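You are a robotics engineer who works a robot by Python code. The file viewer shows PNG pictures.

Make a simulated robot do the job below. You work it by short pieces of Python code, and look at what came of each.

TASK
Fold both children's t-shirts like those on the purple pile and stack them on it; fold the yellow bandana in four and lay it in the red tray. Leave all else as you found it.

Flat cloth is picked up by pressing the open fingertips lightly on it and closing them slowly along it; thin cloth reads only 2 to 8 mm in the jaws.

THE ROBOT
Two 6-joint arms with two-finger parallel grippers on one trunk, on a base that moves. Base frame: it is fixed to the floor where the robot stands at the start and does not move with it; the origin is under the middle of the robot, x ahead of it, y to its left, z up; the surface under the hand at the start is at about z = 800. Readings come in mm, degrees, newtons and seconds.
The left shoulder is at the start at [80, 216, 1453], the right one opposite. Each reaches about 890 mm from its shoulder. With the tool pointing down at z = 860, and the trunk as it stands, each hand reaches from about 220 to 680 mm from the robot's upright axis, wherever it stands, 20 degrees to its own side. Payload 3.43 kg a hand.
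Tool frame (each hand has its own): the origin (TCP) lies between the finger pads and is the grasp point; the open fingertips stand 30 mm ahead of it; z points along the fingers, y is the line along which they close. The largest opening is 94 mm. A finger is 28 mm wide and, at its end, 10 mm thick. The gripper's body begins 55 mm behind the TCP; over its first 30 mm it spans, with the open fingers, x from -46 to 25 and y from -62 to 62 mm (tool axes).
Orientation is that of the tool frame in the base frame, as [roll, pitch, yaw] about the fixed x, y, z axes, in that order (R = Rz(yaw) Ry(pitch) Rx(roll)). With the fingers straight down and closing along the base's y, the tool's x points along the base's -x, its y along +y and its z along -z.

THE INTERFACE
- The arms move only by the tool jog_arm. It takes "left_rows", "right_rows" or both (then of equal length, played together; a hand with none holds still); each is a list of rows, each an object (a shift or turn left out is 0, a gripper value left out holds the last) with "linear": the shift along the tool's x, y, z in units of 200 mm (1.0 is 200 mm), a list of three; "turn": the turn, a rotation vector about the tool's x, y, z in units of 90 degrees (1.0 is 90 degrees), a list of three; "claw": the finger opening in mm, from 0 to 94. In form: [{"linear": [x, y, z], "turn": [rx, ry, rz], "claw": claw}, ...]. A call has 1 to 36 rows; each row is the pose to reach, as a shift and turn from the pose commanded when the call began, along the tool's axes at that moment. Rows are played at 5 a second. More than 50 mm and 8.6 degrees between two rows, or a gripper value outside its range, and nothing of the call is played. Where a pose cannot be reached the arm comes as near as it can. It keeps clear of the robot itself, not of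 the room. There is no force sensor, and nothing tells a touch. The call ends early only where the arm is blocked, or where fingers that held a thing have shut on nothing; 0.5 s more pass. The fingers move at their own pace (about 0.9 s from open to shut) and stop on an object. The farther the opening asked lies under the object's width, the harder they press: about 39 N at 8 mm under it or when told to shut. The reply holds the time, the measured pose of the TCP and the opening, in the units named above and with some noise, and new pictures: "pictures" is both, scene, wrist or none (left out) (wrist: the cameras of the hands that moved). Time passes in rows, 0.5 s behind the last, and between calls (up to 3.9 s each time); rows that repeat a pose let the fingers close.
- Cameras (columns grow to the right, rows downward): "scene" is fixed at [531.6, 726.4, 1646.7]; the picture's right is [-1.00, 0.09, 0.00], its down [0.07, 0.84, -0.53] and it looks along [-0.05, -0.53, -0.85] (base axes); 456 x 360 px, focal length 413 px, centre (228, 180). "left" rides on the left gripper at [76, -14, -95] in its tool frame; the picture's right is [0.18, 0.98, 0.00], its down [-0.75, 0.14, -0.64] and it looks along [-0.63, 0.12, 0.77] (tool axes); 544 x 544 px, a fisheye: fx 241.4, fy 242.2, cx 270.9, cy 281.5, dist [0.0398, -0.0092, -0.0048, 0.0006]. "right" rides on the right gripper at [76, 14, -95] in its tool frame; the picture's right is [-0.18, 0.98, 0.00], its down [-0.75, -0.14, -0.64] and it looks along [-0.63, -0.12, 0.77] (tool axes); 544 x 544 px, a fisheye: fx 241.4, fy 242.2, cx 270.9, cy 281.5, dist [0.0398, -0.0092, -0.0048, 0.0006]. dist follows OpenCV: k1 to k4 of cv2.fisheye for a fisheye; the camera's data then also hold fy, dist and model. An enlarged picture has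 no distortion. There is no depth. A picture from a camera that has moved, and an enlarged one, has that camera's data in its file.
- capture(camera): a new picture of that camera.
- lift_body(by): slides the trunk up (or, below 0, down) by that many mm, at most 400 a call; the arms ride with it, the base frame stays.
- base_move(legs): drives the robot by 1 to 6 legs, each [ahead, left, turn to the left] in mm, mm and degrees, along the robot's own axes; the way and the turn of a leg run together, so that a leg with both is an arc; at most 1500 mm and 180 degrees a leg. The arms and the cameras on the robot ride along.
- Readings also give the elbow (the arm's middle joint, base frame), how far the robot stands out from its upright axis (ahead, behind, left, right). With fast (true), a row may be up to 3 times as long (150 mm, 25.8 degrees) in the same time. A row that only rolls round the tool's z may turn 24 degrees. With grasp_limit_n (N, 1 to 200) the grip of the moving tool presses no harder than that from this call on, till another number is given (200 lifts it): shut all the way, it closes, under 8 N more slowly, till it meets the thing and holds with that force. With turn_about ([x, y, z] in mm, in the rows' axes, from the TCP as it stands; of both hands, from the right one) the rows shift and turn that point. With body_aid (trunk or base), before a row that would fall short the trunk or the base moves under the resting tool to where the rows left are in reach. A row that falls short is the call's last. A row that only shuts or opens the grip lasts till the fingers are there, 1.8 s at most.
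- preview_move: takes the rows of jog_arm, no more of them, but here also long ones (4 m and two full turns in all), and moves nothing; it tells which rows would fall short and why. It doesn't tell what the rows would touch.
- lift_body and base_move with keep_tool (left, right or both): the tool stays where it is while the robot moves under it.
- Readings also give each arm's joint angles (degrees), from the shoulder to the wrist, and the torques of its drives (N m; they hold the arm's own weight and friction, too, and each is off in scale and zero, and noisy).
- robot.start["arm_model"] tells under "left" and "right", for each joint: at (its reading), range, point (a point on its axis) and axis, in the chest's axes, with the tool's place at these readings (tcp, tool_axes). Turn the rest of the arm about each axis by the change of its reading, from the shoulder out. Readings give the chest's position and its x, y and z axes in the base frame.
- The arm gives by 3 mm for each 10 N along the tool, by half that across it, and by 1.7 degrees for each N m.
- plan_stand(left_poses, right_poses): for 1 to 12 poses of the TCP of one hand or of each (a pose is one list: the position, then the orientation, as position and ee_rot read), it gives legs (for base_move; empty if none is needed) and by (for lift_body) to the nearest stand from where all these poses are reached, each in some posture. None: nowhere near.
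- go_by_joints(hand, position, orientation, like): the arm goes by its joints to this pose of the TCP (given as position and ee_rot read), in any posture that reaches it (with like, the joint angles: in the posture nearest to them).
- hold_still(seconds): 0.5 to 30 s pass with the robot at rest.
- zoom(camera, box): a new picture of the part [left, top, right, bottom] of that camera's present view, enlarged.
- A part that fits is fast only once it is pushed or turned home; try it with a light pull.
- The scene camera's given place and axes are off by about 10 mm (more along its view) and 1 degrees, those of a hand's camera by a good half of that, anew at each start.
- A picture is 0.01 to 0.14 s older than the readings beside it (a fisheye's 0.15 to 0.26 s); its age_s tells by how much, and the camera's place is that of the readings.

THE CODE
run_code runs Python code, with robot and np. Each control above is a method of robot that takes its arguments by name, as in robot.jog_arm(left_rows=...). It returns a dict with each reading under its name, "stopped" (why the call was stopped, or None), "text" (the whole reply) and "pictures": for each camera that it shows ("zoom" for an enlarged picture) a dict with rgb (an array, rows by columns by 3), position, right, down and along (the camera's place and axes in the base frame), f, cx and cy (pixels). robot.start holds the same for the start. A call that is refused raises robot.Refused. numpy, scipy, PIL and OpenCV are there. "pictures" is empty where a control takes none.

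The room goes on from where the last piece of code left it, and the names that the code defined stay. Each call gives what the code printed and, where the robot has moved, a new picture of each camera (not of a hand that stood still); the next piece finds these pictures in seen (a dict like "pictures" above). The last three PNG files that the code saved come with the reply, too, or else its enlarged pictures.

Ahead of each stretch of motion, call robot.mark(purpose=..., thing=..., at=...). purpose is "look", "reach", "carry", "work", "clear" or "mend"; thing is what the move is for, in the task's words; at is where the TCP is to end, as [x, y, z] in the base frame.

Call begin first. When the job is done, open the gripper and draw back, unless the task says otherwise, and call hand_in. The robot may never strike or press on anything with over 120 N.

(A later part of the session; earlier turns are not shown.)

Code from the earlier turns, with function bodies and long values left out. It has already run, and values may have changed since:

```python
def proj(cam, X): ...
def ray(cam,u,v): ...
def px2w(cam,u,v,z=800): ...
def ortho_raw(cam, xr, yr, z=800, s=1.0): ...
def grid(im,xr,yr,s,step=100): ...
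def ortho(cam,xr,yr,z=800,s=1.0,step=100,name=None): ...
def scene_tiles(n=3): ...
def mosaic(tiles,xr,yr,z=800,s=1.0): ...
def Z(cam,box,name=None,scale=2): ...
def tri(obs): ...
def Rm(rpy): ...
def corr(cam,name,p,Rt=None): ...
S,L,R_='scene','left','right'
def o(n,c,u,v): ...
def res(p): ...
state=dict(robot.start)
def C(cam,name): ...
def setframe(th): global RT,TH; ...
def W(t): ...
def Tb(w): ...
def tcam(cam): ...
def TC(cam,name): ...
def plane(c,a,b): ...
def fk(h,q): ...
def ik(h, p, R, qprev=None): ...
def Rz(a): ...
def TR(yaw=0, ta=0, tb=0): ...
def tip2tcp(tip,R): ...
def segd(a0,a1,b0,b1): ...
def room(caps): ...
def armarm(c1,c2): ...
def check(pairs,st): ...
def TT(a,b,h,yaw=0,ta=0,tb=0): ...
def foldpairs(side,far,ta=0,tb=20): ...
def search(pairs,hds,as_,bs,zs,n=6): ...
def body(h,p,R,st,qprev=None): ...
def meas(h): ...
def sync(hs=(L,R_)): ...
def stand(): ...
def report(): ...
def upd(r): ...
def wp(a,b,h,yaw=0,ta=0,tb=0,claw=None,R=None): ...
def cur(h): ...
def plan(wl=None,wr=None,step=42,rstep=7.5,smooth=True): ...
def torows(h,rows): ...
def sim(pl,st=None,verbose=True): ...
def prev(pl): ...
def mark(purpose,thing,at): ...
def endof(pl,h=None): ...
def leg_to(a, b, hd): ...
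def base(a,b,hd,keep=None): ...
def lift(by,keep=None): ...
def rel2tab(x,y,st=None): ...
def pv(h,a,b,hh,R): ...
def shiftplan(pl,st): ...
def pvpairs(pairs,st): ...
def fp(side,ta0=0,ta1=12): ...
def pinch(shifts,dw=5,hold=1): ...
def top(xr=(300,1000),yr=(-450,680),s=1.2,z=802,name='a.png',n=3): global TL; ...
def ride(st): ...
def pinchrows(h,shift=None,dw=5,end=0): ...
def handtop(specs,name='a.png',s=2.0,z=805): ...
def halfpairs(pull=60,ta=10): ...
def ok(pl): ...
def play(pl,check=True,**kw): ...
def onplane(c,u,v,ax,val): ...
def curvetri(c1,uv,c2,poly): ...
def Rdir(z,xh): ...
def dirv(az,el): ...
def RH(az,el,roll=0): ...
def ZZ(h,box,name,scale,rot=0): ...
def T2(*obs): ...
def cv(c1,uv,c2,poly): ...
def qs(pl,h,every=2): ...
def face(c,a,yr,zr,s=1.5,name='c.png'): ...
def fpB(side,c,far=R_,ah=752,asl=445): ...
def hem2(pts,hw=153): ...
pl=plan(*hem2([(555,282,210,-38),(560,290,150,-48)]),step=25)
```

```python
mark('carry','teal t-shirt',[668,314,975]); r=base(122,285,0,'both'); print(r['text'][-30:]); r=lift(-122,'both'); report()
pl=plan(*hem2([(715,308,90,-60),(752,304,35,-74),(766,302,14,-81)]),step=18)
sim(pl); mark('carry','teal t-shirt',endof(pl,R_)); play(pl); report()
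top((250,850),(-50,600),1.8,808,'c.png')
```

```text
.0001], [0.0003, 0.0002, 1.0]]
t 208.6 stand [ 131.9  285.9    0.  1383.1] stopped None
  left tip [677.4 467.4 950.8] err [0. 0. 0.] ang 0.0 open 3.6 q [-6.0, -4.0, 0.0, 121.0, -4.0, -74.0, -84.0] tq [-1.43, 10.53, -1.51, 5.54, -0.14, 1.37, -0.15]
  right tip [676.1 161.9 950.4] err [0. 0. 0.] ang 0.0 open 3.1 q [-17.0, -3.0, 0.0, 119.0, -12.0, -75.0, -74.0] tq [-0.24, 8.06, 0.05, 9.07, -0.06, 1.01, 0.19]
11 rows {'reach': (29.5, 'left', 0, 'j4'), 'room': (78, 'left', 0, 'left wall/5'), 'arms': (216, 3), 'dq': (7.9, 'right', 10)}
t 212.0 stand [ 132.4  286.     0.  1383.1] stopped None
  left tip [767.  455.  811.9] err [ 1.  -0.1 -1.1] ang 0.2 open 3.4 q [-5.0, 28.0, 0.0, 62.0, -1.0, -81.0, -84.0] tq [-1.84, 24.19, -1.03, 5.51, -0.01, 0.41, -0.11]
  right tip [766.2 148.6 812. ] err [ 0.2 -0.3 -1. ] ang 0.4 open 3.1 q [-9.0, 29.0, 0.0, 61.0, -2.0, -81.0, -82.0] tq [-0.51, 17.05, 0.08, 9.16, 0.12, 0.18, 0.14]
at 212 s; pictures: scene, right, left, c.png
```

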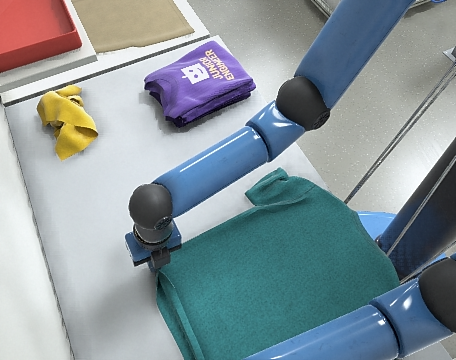

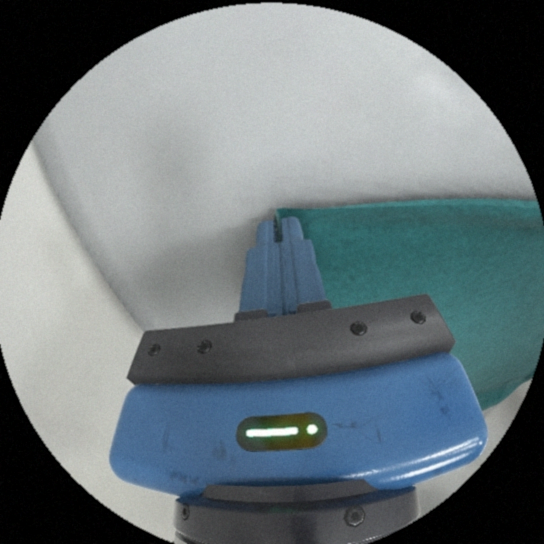

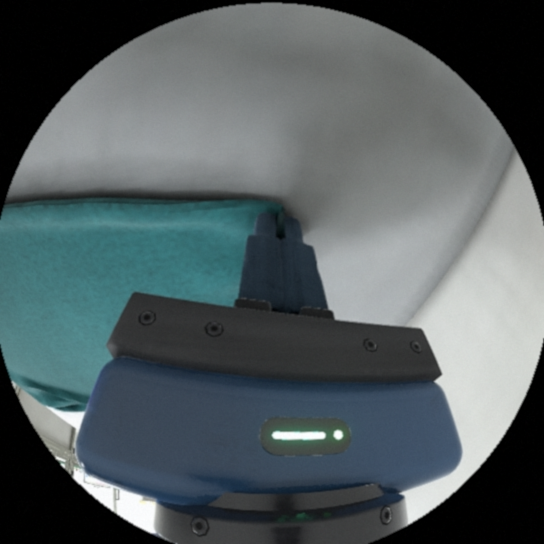

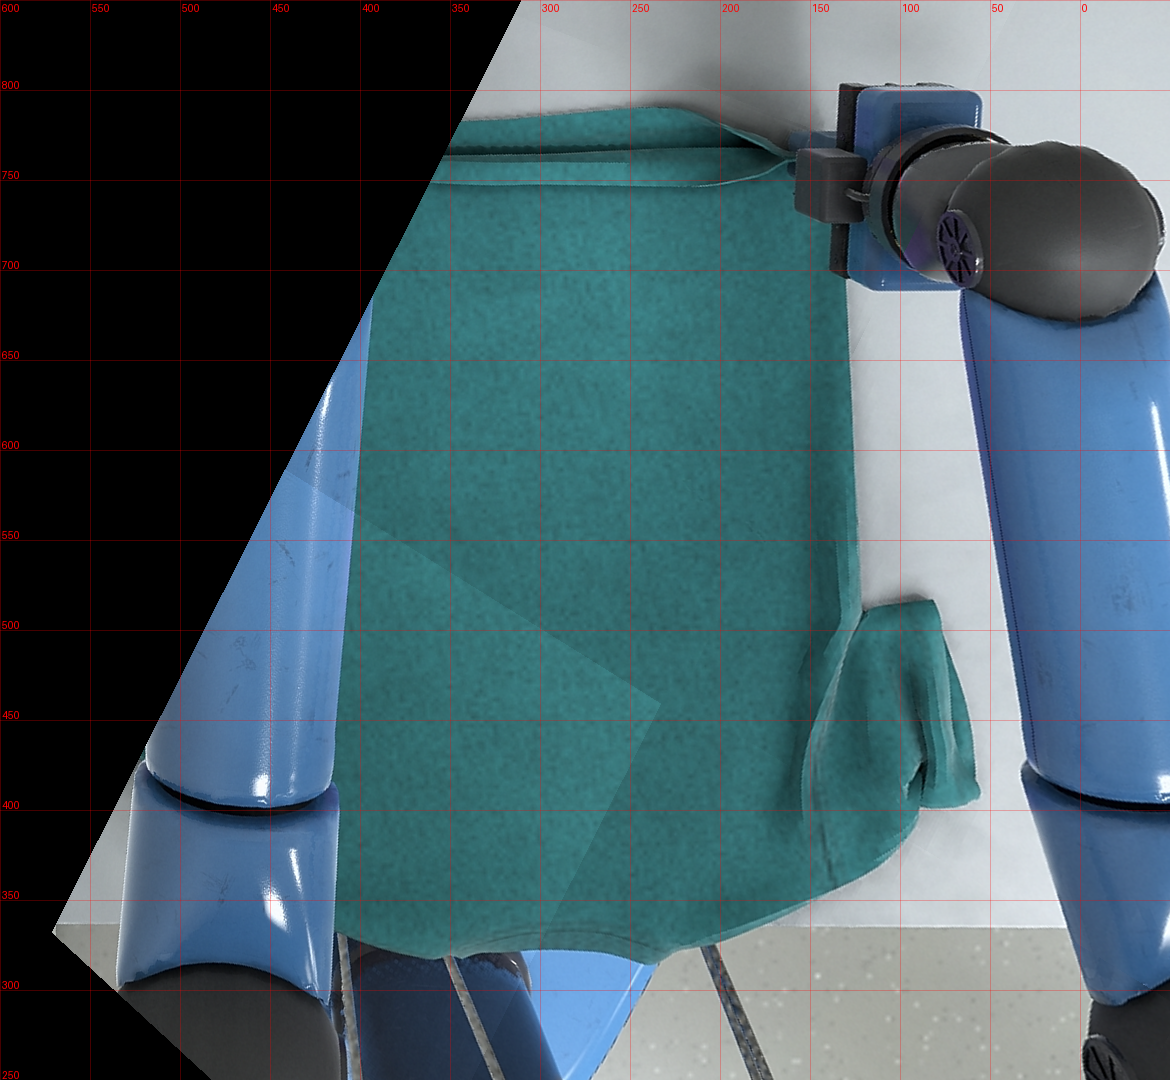

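```python
def fpB2(side,near0,near1,far0,far1,an=425,ah=765):
    near=[TT(an,near0,0),TT(an,(near0+near1)/2,90,0,10),TT(an,near1,15)]
    fr=[TT(ah,far0,0),TT(ah,(far0+far1)/2,35,0,5),TT(ah,far1,12,0,5)]
    return list(zip(near,fr))
pr=fpB2(1,80,310,157,250)
search(pr,range(30,56,5),(120,135),range(-140,1,20),(1383,),5)
for st in((130,-70,42,1383),(130,-90,45,1383)): print(st,check(pr,st),pvpairs(pr,st)[:200])
pr=fpB2(-1,520,275,445,350)
search(pr,range(30,56,5),(120,135),range(40,221,20),(1350,1383,),5)
```

```text
((np.float64(3.8), 97, 'table/3', 69), (135, -80, 45, 1383))
((np.float64(3.2), 97, 'table/3', 70), (135, -100, 50, 1383))
((np.float64(2.5), 97, 'table/3', 72), (135, -120, 55, 1383))
((np.float64(2.0), 97, 'table/3', 50), (135, 0, 30, 1383))
((np.float64(2.0), 97, 'table/3', 70), (120, -120, 55, 1383))
(130, -70, 42, 1383) (np.float64(-2.4), 97, 'table/3', 69) every row is in reach
(130, -90, 45, 1383) (np.float64(-5.0), 97, 'table/3', 75) every row is in reach
((np.float64(3.1), 69, 'left wall/4', 52), (135, 120, 45, 1350))
((np.float64(2.5), 69, 'left wall/4', 55), (135, 100, 50, 1350))
((np.float64(1.8), 69, 'left wall/4', 52), (120, 80, 55, 1350))
((np.float64(1.8), 69, 'left wall/4', 58), (135, 80, 55, 1350))
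((np.float64(1.3), 69, 'left wall/4', 26), (135, 200, 30, 1350))
at 212 s; pictures: scene
```

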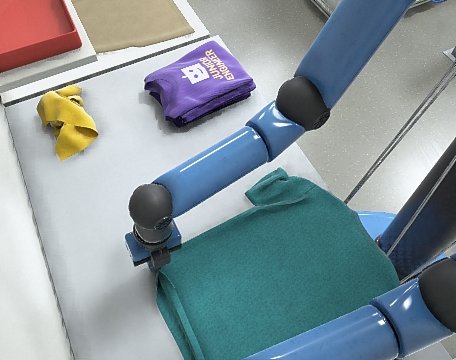

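```python
pl=plan([wp(768,455,11,-90,9,claw=16),wp(776,455,8,-90,10,claw=26),wp(800,455,8,-90,14,claw=28),wp(795,450,45,-88,16),wp(640,320,70,-65,8,claw=34),wp(449,202,62,-42,0,claw=40)],
        [wp(768,149,11,90,9,claw=16),wp(776,149,8,90,10,claw=26),wp(800,149,8,90,14,claw=28),wp(795,145,45,92,16),wp(775,85,62,115,8,claw=32),wp(752,32,60,138,3,claw=34)],step=[4,6,12,35,46,46],rstep=8.3)
sim(pl); mark('clear','teal t-shirt',endof(pl,R_)); play(pl); report()
mark('reach','teal t-shirt',[765,160,890]); r=base(133,-65,42); report()
top((280,850),(-50,600),1.8,806,'c.png')
handtop([(L,(300,600),(-20,300)),(R_,(550,850),(20,340))],s=2.0,z=804)
```

```text
18 rows {'reach': (4.3, 'left', 17, 'j1'), 'room': (80, 'left', 0, 'left wall/0'), 'arms': (56, 17), 'dq': (11.4, 'left', 17)}
t 216.5 stand [ 132.1  285.7    0.  1383.1] stopped None
  left tip [449.9 201.7 860. ] err [ 0.9 -0.3 -1. ] ang 0.1 open 38.4 q [-52.0, 5.0, 0.0, 104.0, -0.0, -109.0, 10.0] tq [-1.17, 14.88, -1.09, 5.06, 0.08, 0.12, -0.18]
  right tip [752.3  31.9 857.8] err [ 0.3 -0.2 -1.2] ang 0.4 open 35.3 q [4.0, 29.0, 0.0, 69.0, 0.0, -95.0, -142.0] tq [-0.41, 18.16, -0.13, 8.72, 0.16, 0.1, 0.23]
t 219.2 stand [ 131.5  -69.    40.1 1383.1] stopped None
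  left tip [428.5  72.2 860. ] err [0. 0. 0.] ang 0.0 open 38.4 q [-52.0, 5.0, 0.0, 104.0, -0.0, -109.0, 9.0] tq [-1.63, 14.24, -1.2, 5.3, 0.04, 0.09, -0.15]
  right tip [769.3 136.6 857.7] err [0. 0. 0.] ang 0.0 open 35.3 q [4.0, 29.0, 0.0, 69.0, 0.0, -95.0, -142.0] tq [-0.68, 17.29, -0.21, 9.14, 0.12, 0.03, 0.16]
at 219 s; pictures: scene, right, left, c.png, a.png
```

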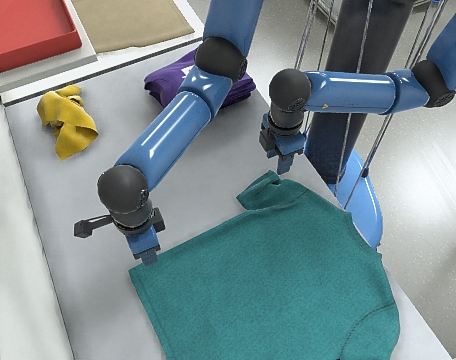

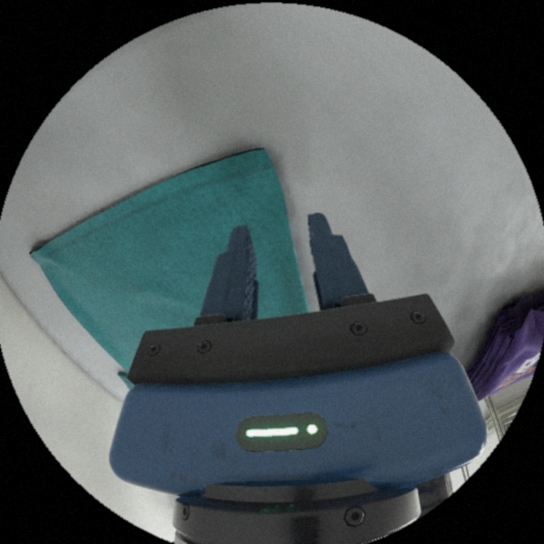

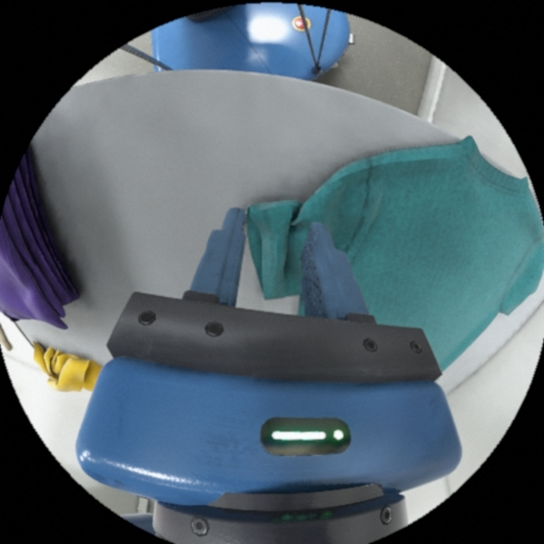

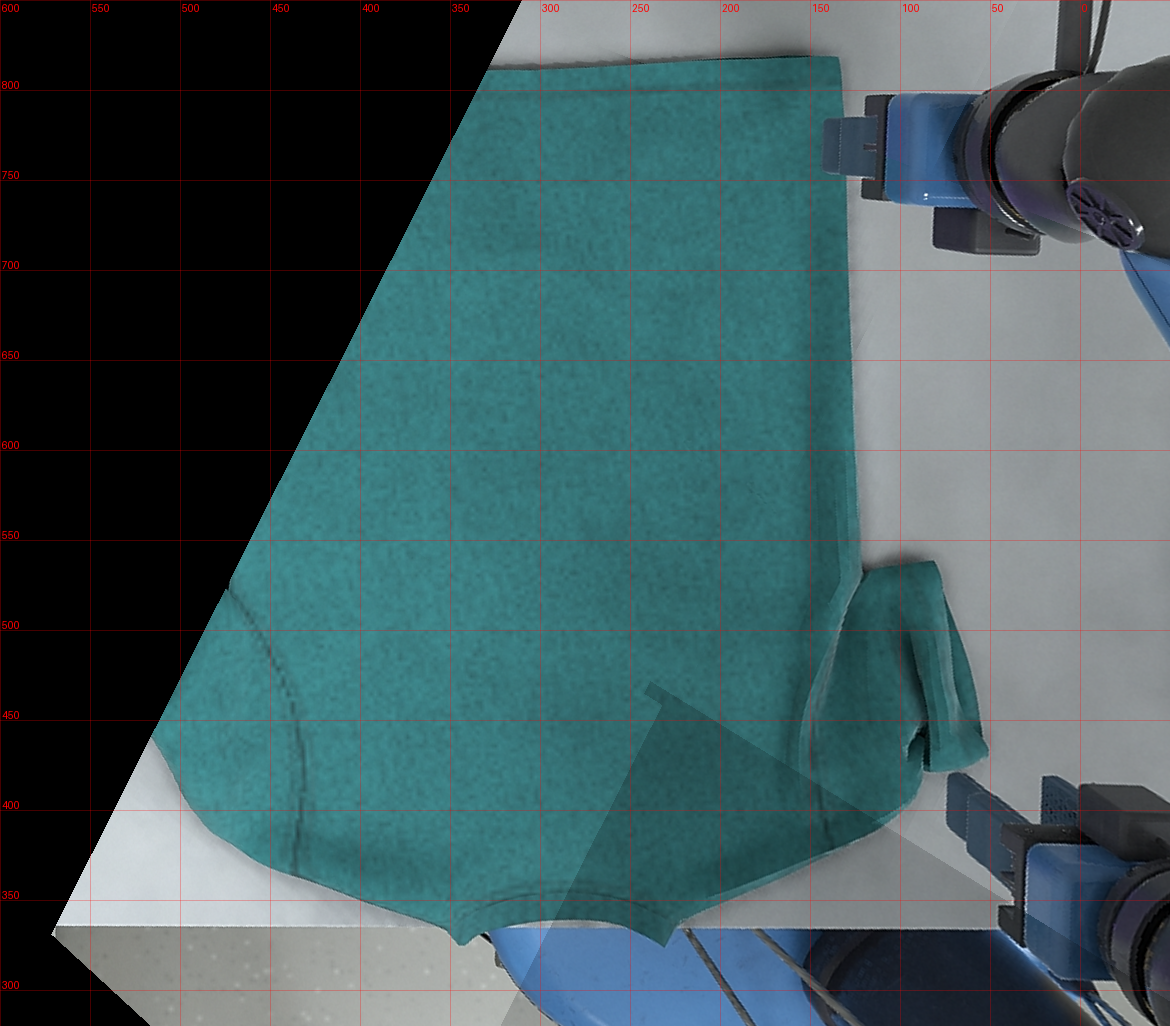

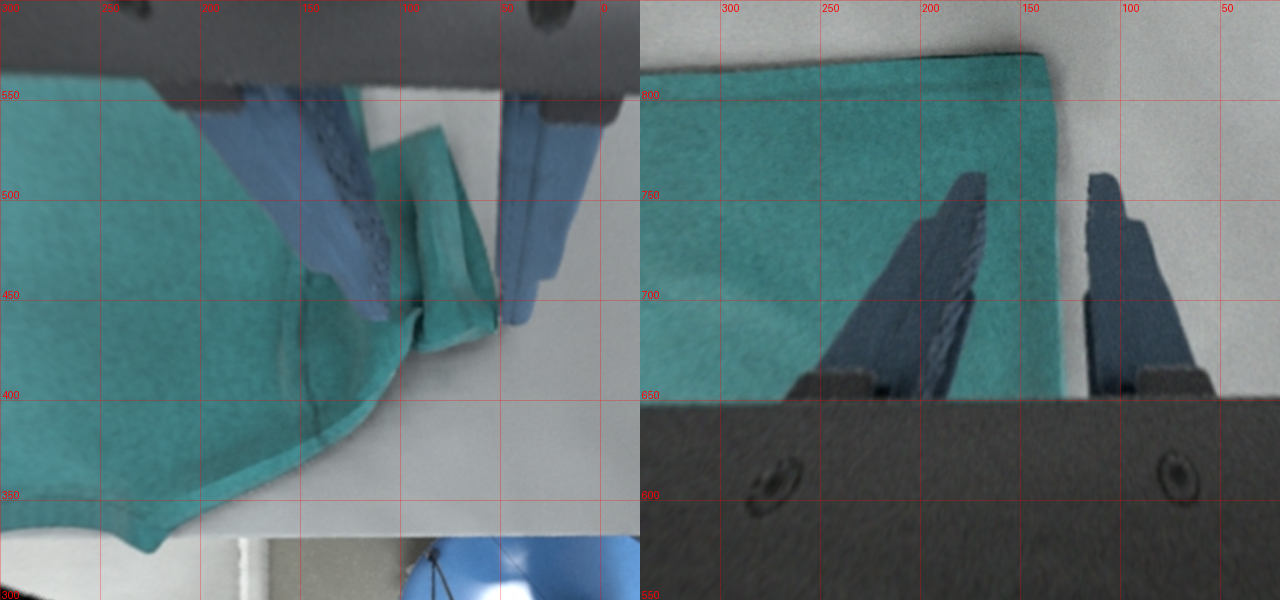

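```python
s_=ZZ(S,[228,160,308,222],'a.png',2.2); l_=ZZ(L,[225,175,345,305],'b.png',1.8)
```

```text
at 219 s; pictures: a.png, b.png
```

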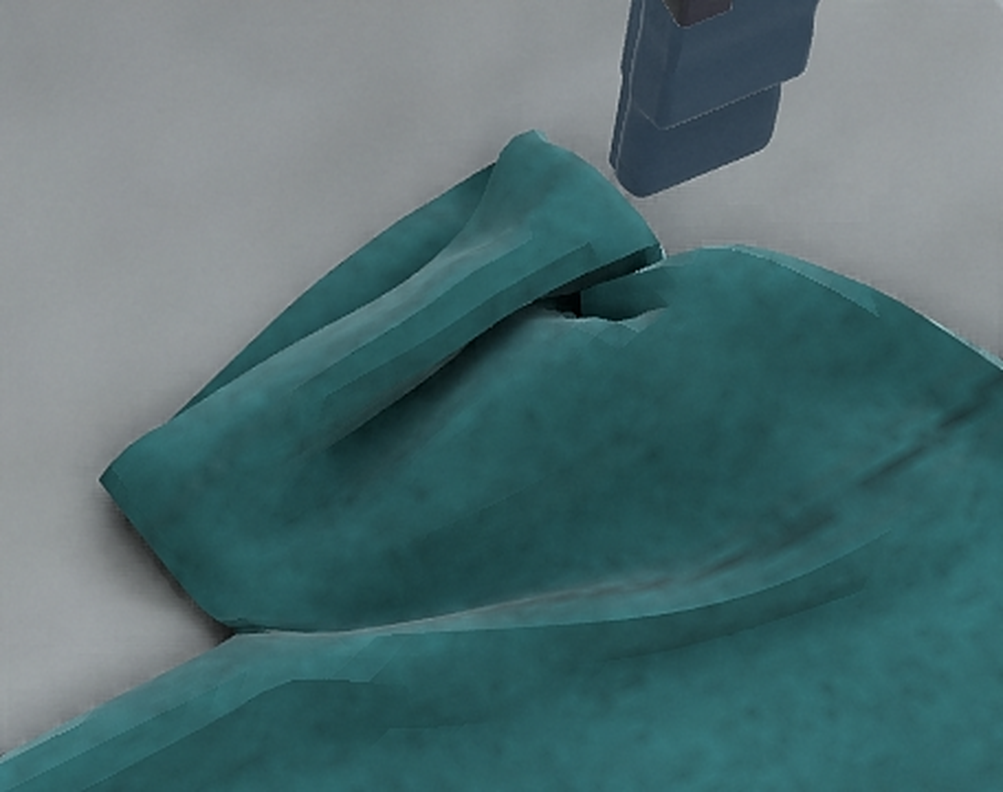

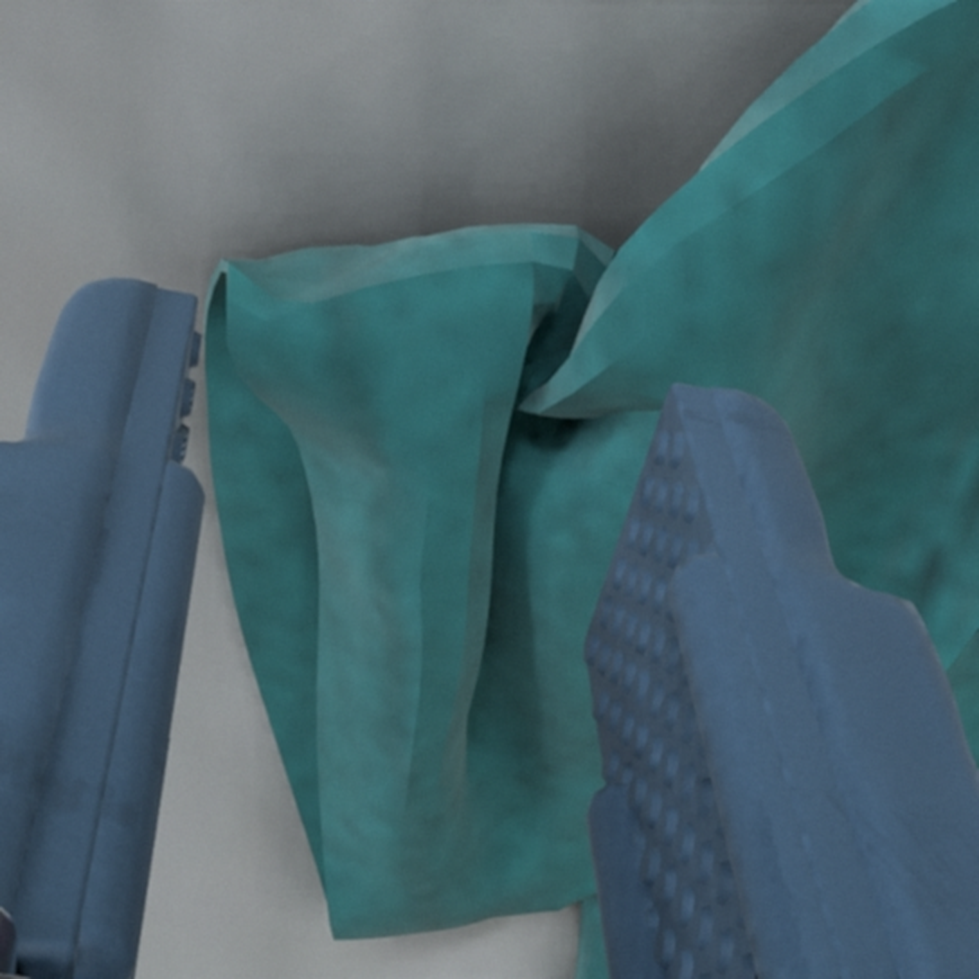

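```python
pl=plan([wp(438,72,28,claw=29),wp(438,72,0.5)],[wp(797,157,20,180,3,claw=34),wp(799,159,0.5,180,3)],step=[25,9])
sim(pl); mark('reach','teal t-shirt',endof(pl,R_)); play(pl); report()
mark('work','teal t-shirt',[799,174,829]); pinch({L:[0,0.6,0],R_:[0,1,0]},dw=4); report()
if min(state['left_opening'],state['right_opening'])>2.5:
    pl=plan([wp(438,88,55,0,2),wp(438,135,108,0,10,2),wp(437,197,128,0,14,3),wp(436,262,88,0,8,2),wp(436,304,26,0,2)],
            [wp(799,182,17,180,5,1),wp(799,194,30,180,8,4),wp(799,215,39,180,11,7),wp(798,240,31,180,13,10),wp(797,257,14,180,15,12)],step=22)
    sim(pl); mark('work','teal t-shirt',endof(pl,L)); play(pl); report()
    top((280,850),(50,600),1.8,808,'c.png')
```

```text
7 rows {'reach': (4.6, 'left', 0, 'j1'), 'room': (66, 'right', 6, 'back wall/5'), 'arms': (52, 0), 'dq': (8.3, 'right', 1)}
t 221.1 stand [ 129.   -67.3   40.1 1383.3] stopped None
  left tip [438.   73.3 803.3] err [-0.2  1.2  3.8] ang 0.5 open 29.4 q [-51.0, 6.0, 0.0, 93.0, -0.0, -98.0, 11.0] tq [-1.84, 10.5, -1.05, 3.24, 0.22, 0.2, -0.06]
  right tip [798.6 160.3 802.9] err [-0.5  1.4  3.4] ang 0.4 open 34.0 q [3.0, 41.0, 0.0, 38.0, -2.0, -77.0, -142.0] tq [-1.11, 17.29, 0.22, 6.33, 0.23, 0.3, 0.17]
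t 223.7 stand [ 129.1  -67.8   40.1 1383.2] stopped None
  left tip [438.3  78.9 803.3] err [ 0.2 -0.6  3.8] ang 0.2 open 4.4 q [-50.0, 6.0, 0.0, 93.0, 0.0, -99.0, 10.0] tq [-0.73, 8.82, -0.96, 2.81, -0.27, -0.08, -0.11]
  right tip [798.8 174.1 803.1] err [-0.4  0.1  3.5] ang 0.5 open 3.6 q [2.0, 44.0, 0.0, 32.0, -2.0, -74.0, -141.0] tq [-2.21, 17.71, -0.14, 6.28, 0.31, 0.39, 0.29]
18 rows {'reach': (5.9, 'left', 0, 'j1'), 'room': (67, 'right', 0, 'back wall/5'), 'arms': (63, 2), 'dq': (4.6, 'left', 17)}
t 227.8 stand [ 130.3  -66.9   40.1 1383.2] stopped None
  left tip [435.2 305.4 824.9] err [-0.8  1.2 -0.1] ang 0.4 open 2.3 q [-18.0, 8.0, 0.0, 94.0, 1.0, -100.0, -23.0] tq [-1.81, 14.89, -1.15, 5.79, 0.08, -0.01, -0.13]
  right tip [796.4 257.8 813.7] err [-0.6  1.1  0.8] ang 0.5 open 3.6 q [-4.0, 39.0, 0.0, 42.0, -2.0, -62.0, -135.0] tq [-0.55, 18.81, -0.09, 8.84, 0.14, 0.39, 0.23]
at 228 s; pictures: scene, right, left, c.png
```

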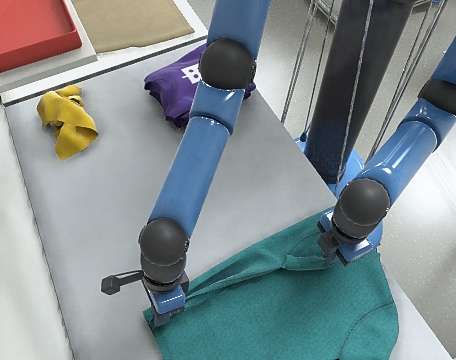

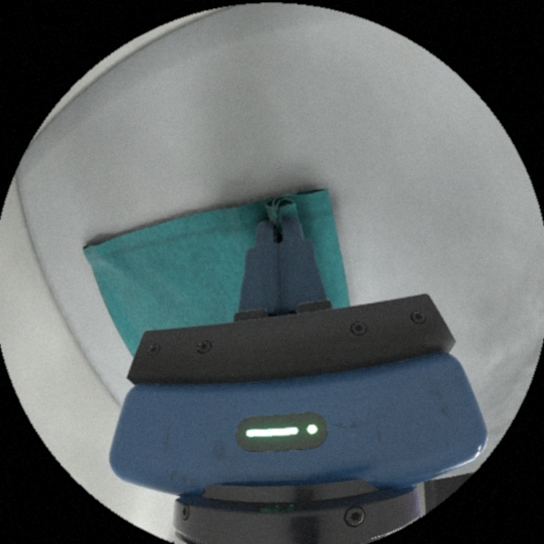

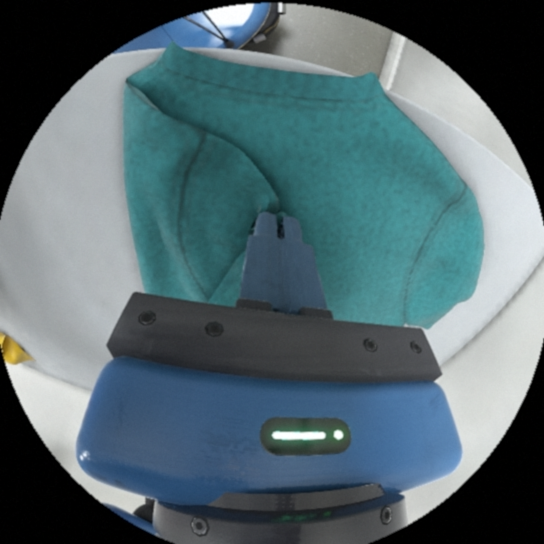

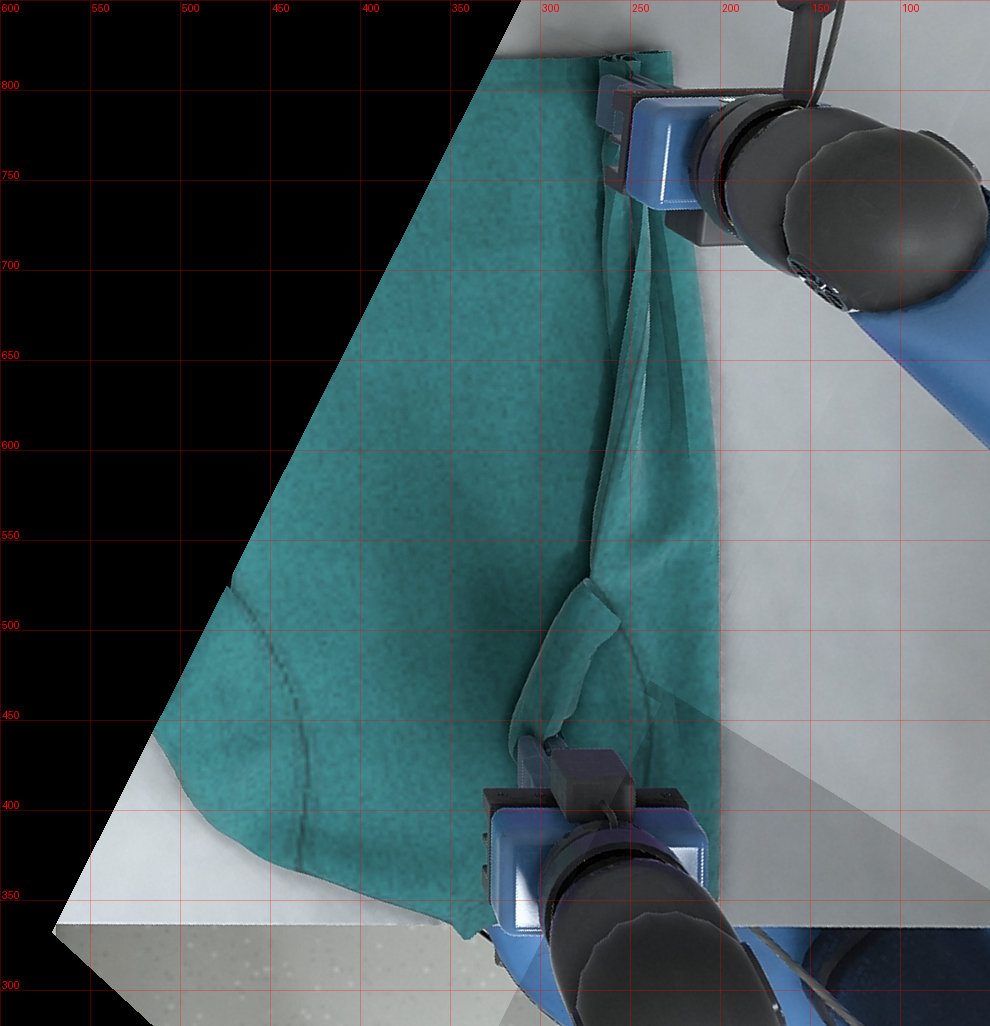

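```python
def fpL():
    near=[TT(450,505,0),TT(445,390,100,0,10,-6),TT(440,280,25,0,0,-14)]
    fr=[TT(788,464,0,180,7),TT(788,405,38,180,9),TT(788,368,14,180,5)]
    return list(zip(near,fr))
search(fpL(),range(30,56,5),(125,135),range(100,261,20),(1355,1383),6)
for st in((135,170,43,1383),(135,180,42,1383)): print(st,check(fpL(),st),pvpairs(fpL(),st)[:200])
```

```text
((np.float64(5.6), 82, 'back wall/5', 80), (135, 140, 50, 1383))
((np.float64(5.5), 82, 'back wall/5', 85), (125, 100, 55, 1355))
((np.float64(4.9), 82, 'back wall/5', 87), (135, 100, 55, 1355))
((np.float64(4.8), 82, 'back wall/5', 59), (135, 220, 35, 1383))
((np.float64(4.7), 82, 'back wall/5', 77), (135, 160, 45, 1383))
((np.float64(4.7), 82, 'back wall/5', 72), (125, 140, 50, 1355))
(135, 170, 43, 1383) (np.float64(4.2), 82, 'back wall/5', 75) every row is in reach
(135, 180, 42, 1383) (np.float64(5.7), 82, 'back wall/5', 71) every row is in reach
at 228 s; pictures: scene
```

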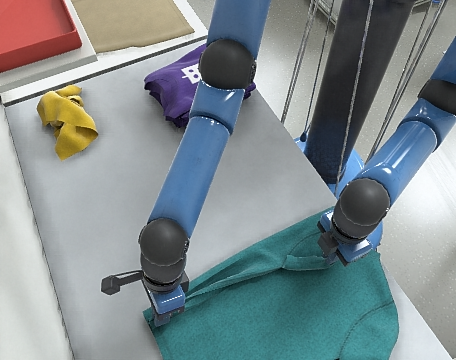

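```python
pl=plan([wp(436,308,22,0,2,claw=18),wp(436,318,19,0,2,claw=32),wp(437,352,17,0,2,claw=34),wp(442,335,55,0,2),wp(452,258,66,0,0,claw=34)],
        [wp(797,259,13,180,15,12,claw=18),wp(797,268,13,180,15,12,claw=30),wp(796,290,13,180,16,14,claw=32),wp(792,272,50,180,15,12),wp(782,212,60,180,8,2,claw=34)],step=[4,6,12,35,42])
sim(pl); mark('clear','teal t-shirt',endof(pl,L)); play(pl)
mark('reach','teal t-shirt',[450,505,895]); r=base(134,182,41); report()
top((280,850),(150,600),1.8,808,'c.png')
handtop([(L,(300,600),(300,640)),(R_,(550,850),(200,560))],s=2.0,z=804)
```

```text
11 rows {'reach': (3.5, 'right', 6, 'D'), 'room': (95, 'right', 10, 'back wall/5'), 'arms': (159, 10), 'dq': (10.3, 'right', 8)}
t 233.7 stand [ 137.9  188.4   40.8 1383.1] stopped None
  left tip [454.3 516.3 864.2] err [0. 0. 0.] ang 0.0 open 32.3 q [-25.0, 10.0, 0.0, 99.0, -0.0, -109.0, -15.0] tq [-1.98, 16.28, -1.28, 4.94, 0.03, 0.03, -0.16]
  right tip [784.7 475.  858. ] err [0. 0. 0.] ang 0.0 open 33.6 q [-3.0, 37.0, 0.0, 55.0, -4.0, -85.0, -137.0] tq [0.01, 19.12, 0.2, 9.12, 0.07, 0.08, 0.12]
at 234 s; pictures: scene, right, left, c.png, a.png
```

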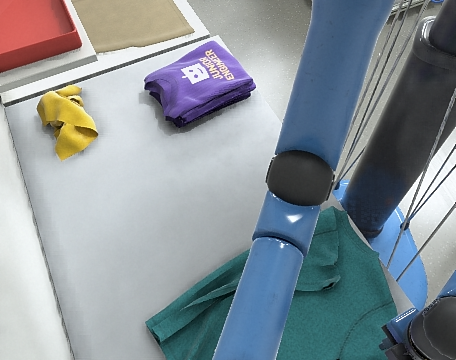

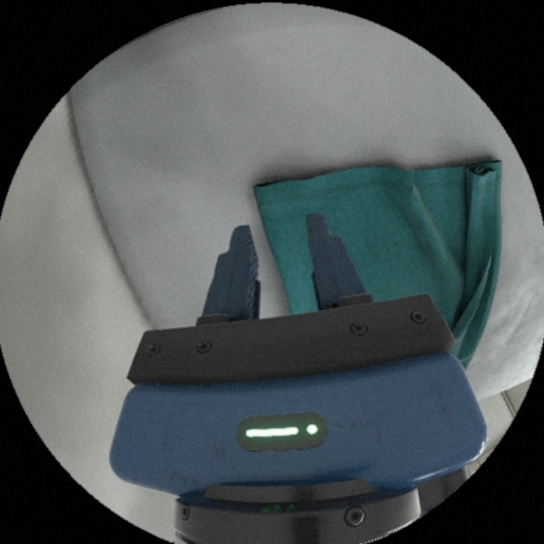

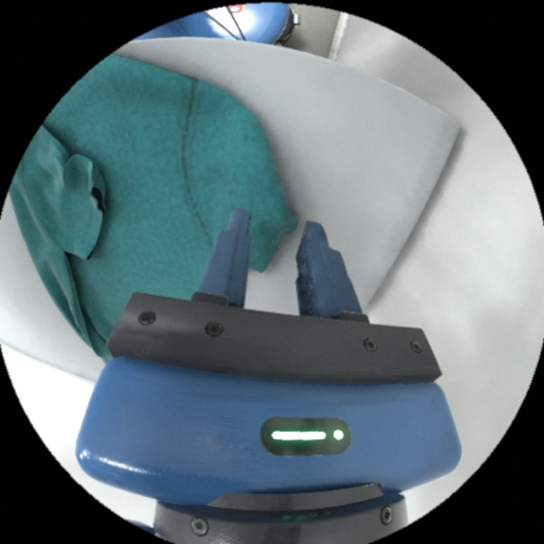

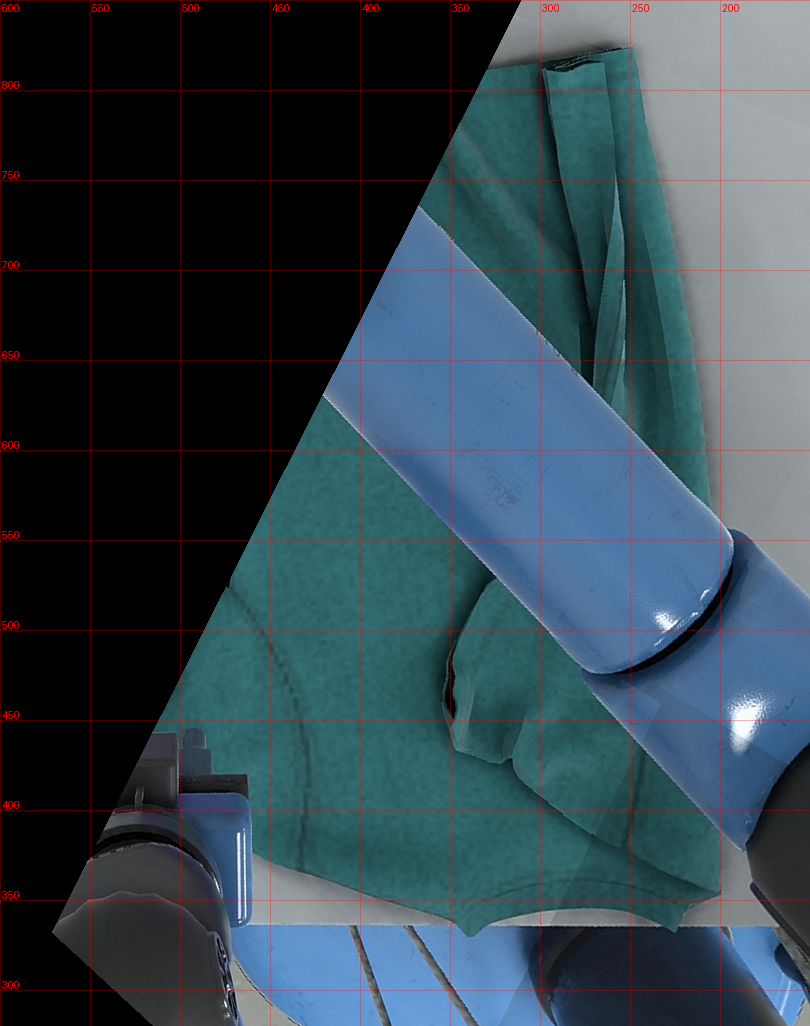

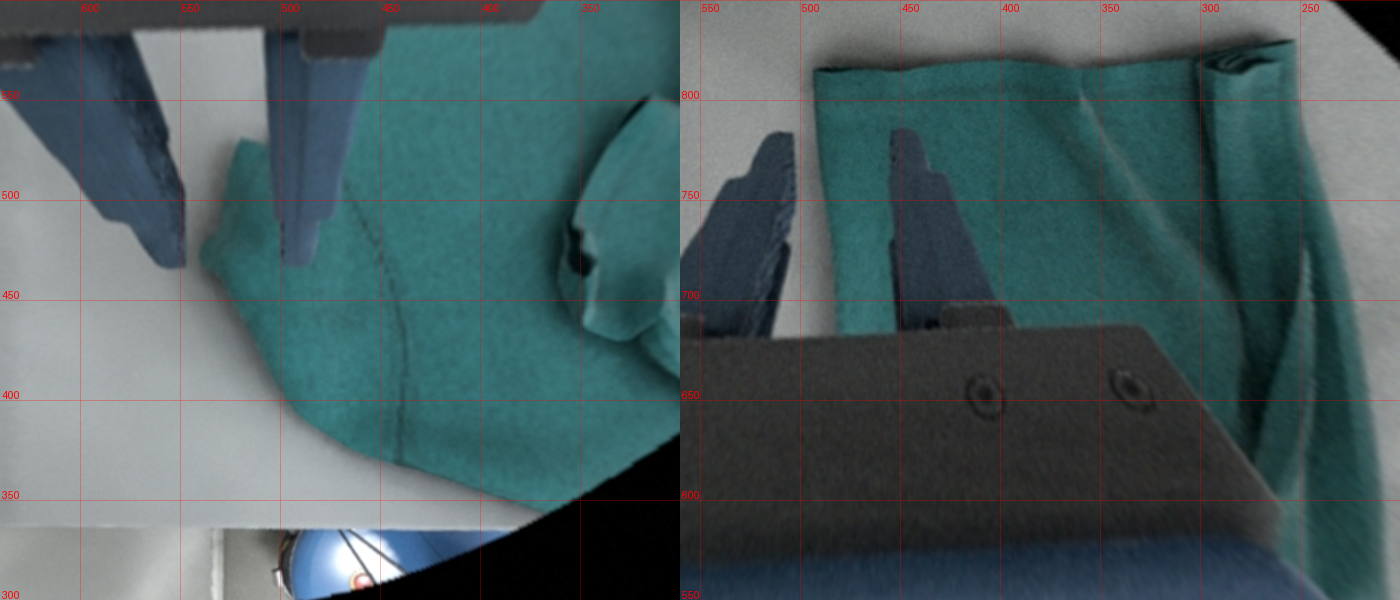

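```python
pl=plan([wp(450,503,26,claw=34),wp(450,503,1.5)],[wp(791,471,20,180,6,claw=29),wp(792,471,1,180,6)],step=[25,9])
sim(pl); mark('reach','teal t-shirt',endof(pl,L)); play(pl); report()
mark('work','teal t-shirt',[450,488,829]); pinch({L:[0,-1,0],R_:[0,-1,0]},dw=4); report()
if min(state['left_opening'],state['right_opening'])>2.5:
    pl=plan([wp(451,478,38,0,1),wp(454,445,78,0,4,-2),wp(459,395,96,0,9,-6),wp(464,345,70,0,5,-10),wp(468,311,28,0,0,-12)],
            [wp(792,453,14,180,7),wp(793,444,23,180,8),wp(795,429,29,180,9),wp(797,413,24,180,8),wp(798,402,14,180,6)],step=18)
    sim(pl); mark('work','teal t-shirt',endof(pl,L)); play(pl); report()
    top((280,850),(150,600),1.8,808,'c.png'); handtop([(L,(300,600),(150,500)),(R_,(550,850),(200,560))],s=2.0,z=806)
```

```text
5 rows {'reach': (1.3, 'right', 4, 'D'), 'room': (80, 'right', 3, 'back wall/5'), 'arms': (158, 0), 'dq': (8.8, 'right', 1)}
t 235.3 stand [ 136.5  183.1   40.8 1383.2] stopped None
  left tip [449.6 500.  803.6] err [-0.4 -3.   3.1] ang 0.1 open 32.5 q [-26.0, 8.0, 0.0, 90.0, 0.0, -98.0, -14.0] tq [-1.4, 12.84, -0.96, 4.26, -0.03, 0.39, -0.08]
  right tip [792.1 468.4 803.7] err [-0.  -2.7  3.7] ang 0.2 open 28.6 q [-2.0, 46.0, 0.0, 28.0, -4.0, -69.0, -136.0] tq [-0.22, 18.41, 0.01, 6.36, 0.14, -0.05, 0.12]
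t 237.8 stand [ 136.7  183.4   40.8 1383.1] stopped None
  left tip [450.3 485.7 803.7] err [ 0.2 -2.4  3.2] ang 0.3 open 5.5 q [-28.0, 7.0, 0.0, 91.0, -0.0, -98.0, -12.0] tq [-2.05, 11.77, -1.23, 4.57, 0.27, -0.1, -0.11]
  right tip [792.4 456.7 804.1] err [ 0.2 -2.1  4.1] ang 0.6 open 4.2 q [-1.0, 42.0, 0.0, 36.0, -4.0, -73.0, -137.0] tq [0.13, 17.34, 0.19, 6.55, 0.0, -0.2, 0.17]
17 rows {'reach': (6.8, 'left', 5, 'j6'), 'room': (74, 'right', 16, 'back wall/5'), 'arms': (70, 16), 'dq': (3.3, 'left', 16)}
t 242.2 stand [ 137.8  183.6   40.8 1383.1] stopped None
  left tip [468.4 308.7 827. ] err [ 0.3 -2.4  0.1] ang 0.2 open 5.2 q [-47.0, 9.0, 0.0, 92.0, 12.0, -100.0, 8.0] tq [-1.41, 16.41, -1.26, 4.89, 0.25, 0.1, -0.16]
  right tip [798.3 399.7 813.3] err [ 0.2 -2.3  0.3] ang 0.3 open 4.2 q [4.0, 33.0, 0.0, 54.0, -4.0, -82.0, -143.0] tq [-0.73, 18.14, -0.05, 9.13, 0.09, 0.08, 0.23]
at 242 s; pictures: scene, right, left, c.png, a.png
```

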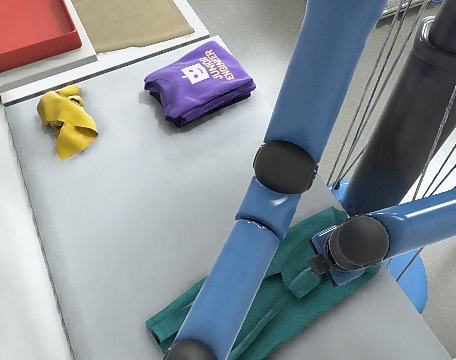

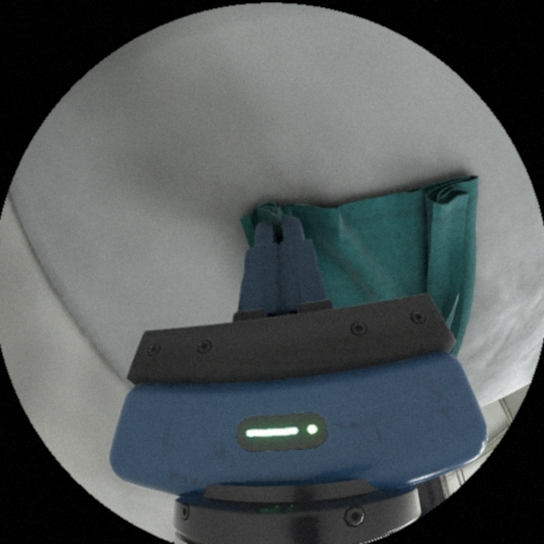

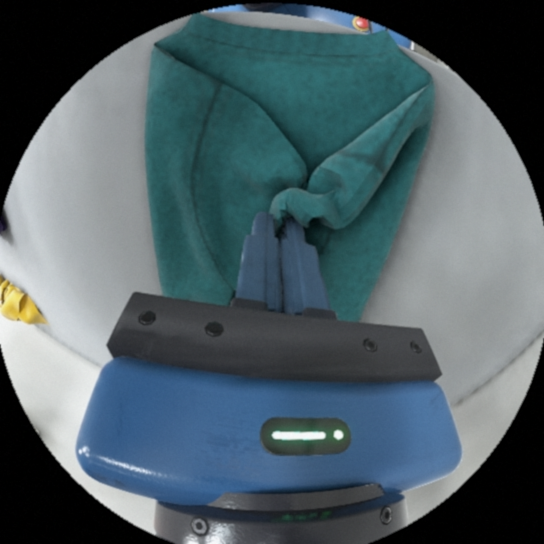

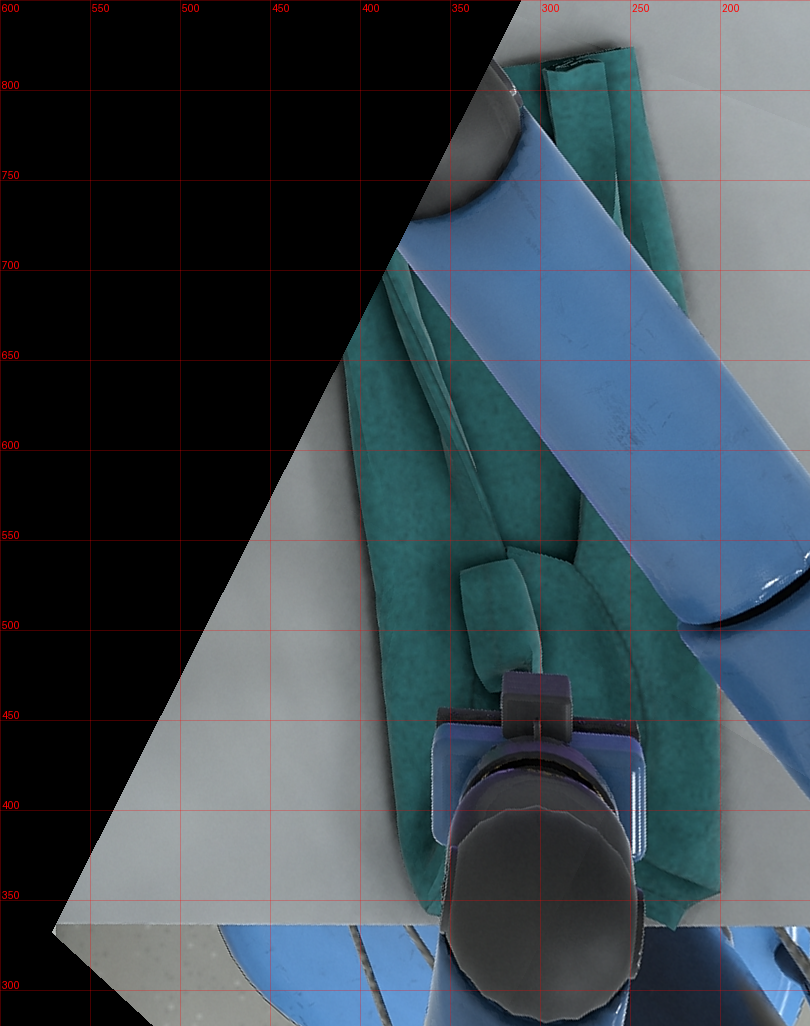

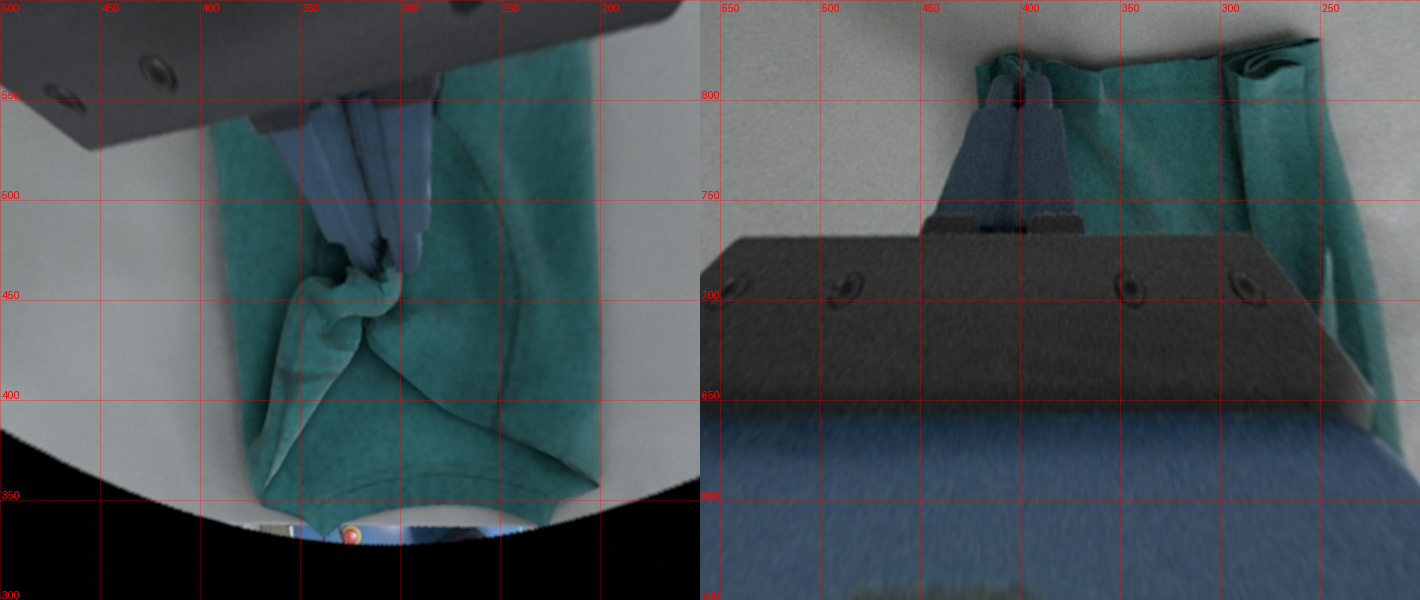

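```python
def halfB(tend=15):
    pts=[(797,0,0,0),(740,-6,85,18),(590,-21,190,38),(470,-33,120,30),(392,-42,25,tend)]
    return [(TT(a-5,400+db,h,-84,t),TT(a+6,272+db,h,96,t)) for a,db,h,t in pts]
for tend in(10,25):
    print(tend); search(halfB(tend),(0,5,10),(130,145,160),range(230,311,20),(1325,1345,1365,1383),5)
```

```text
10
((np.float64(4.1), 25, 'left wall/1', 38), (145, 270, 5, 1345))
((np.float64(3.4), 10, 'left wall/1', 38), (145, 290, 5, 1345))
((np.float64(2.5), 58, 'left wall/1', 38), (145, 250, 10, 1325))
((np.float64(2.4), 25, 'left wall/1', 38), (130, 290, 5, 1325))
((np.float64(2.4), 13, 'left wall/1', 38), (145, 290, 5, 1325))
25
at 242 s; pictures: none, as the robot has not moved
```

```python
pl=plan([wp(468,308,25,0,0,-12,claw=18),wp(468,298,22,0,0,-12,claw=32),wp(466,274,22,0,0,-12,claw=34),wp(475,290,66,-8,2,-8),wp(540,380,90,-45,10,0,claw=36),wp(600,430,95,-84,14,0,claw=38)],
        [wp(798,401,15,180,6,claw=16),wp(798,395,17,180,6,claw=24),wp(798,388,20,180,6,claw=26),wp(798,385,60,172,8),wp(798,320,90,135,8,claw=34),wp(798,275,95,96,8,claw=38)],step=[4,6,12,35,42,42],rstep=8.3)
sim(pl); mark('clear','teal t-shirt',endof(pl,L)); play(pl); report()
s_=ZZ(S,[270,205,400,320],'a.png',2.2)
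```

```text
19 rows {'reach': (4.2, 'left', 7, 'j1'), 'room': (74, 'right', 0, 'back wall/5'), 'arms': (36, 8), 'dq': (10.0, 'left', 11)}
t 246.6 stand [ 137.3  183.6   40.8 1383.1] stopped None
  left tip [600.  428.2 895. ] err [ 0.  -1.9  1. ] ang 0.2 open 38.2 q [-38.0, 23.0, 0.0, 85.0, 1.0, -94.0, -87.0] tq [-1.68, 21.14, -1.16, 5.77, -0.04, 0.56, -0.13]
  right tip [797.9 272.4 894.3] err [-0.2 -2.7  0.3] ang 0.4 open 38.0 q [16.0, 20.0, 0.0, 90.0, -3.0, -102.0, -72.0] tq [0.03, 15.12, -0.09, 8.94, 0.16, 0.2, 0.13]
at 247 s; pictures: scene, right, left, a.png
```

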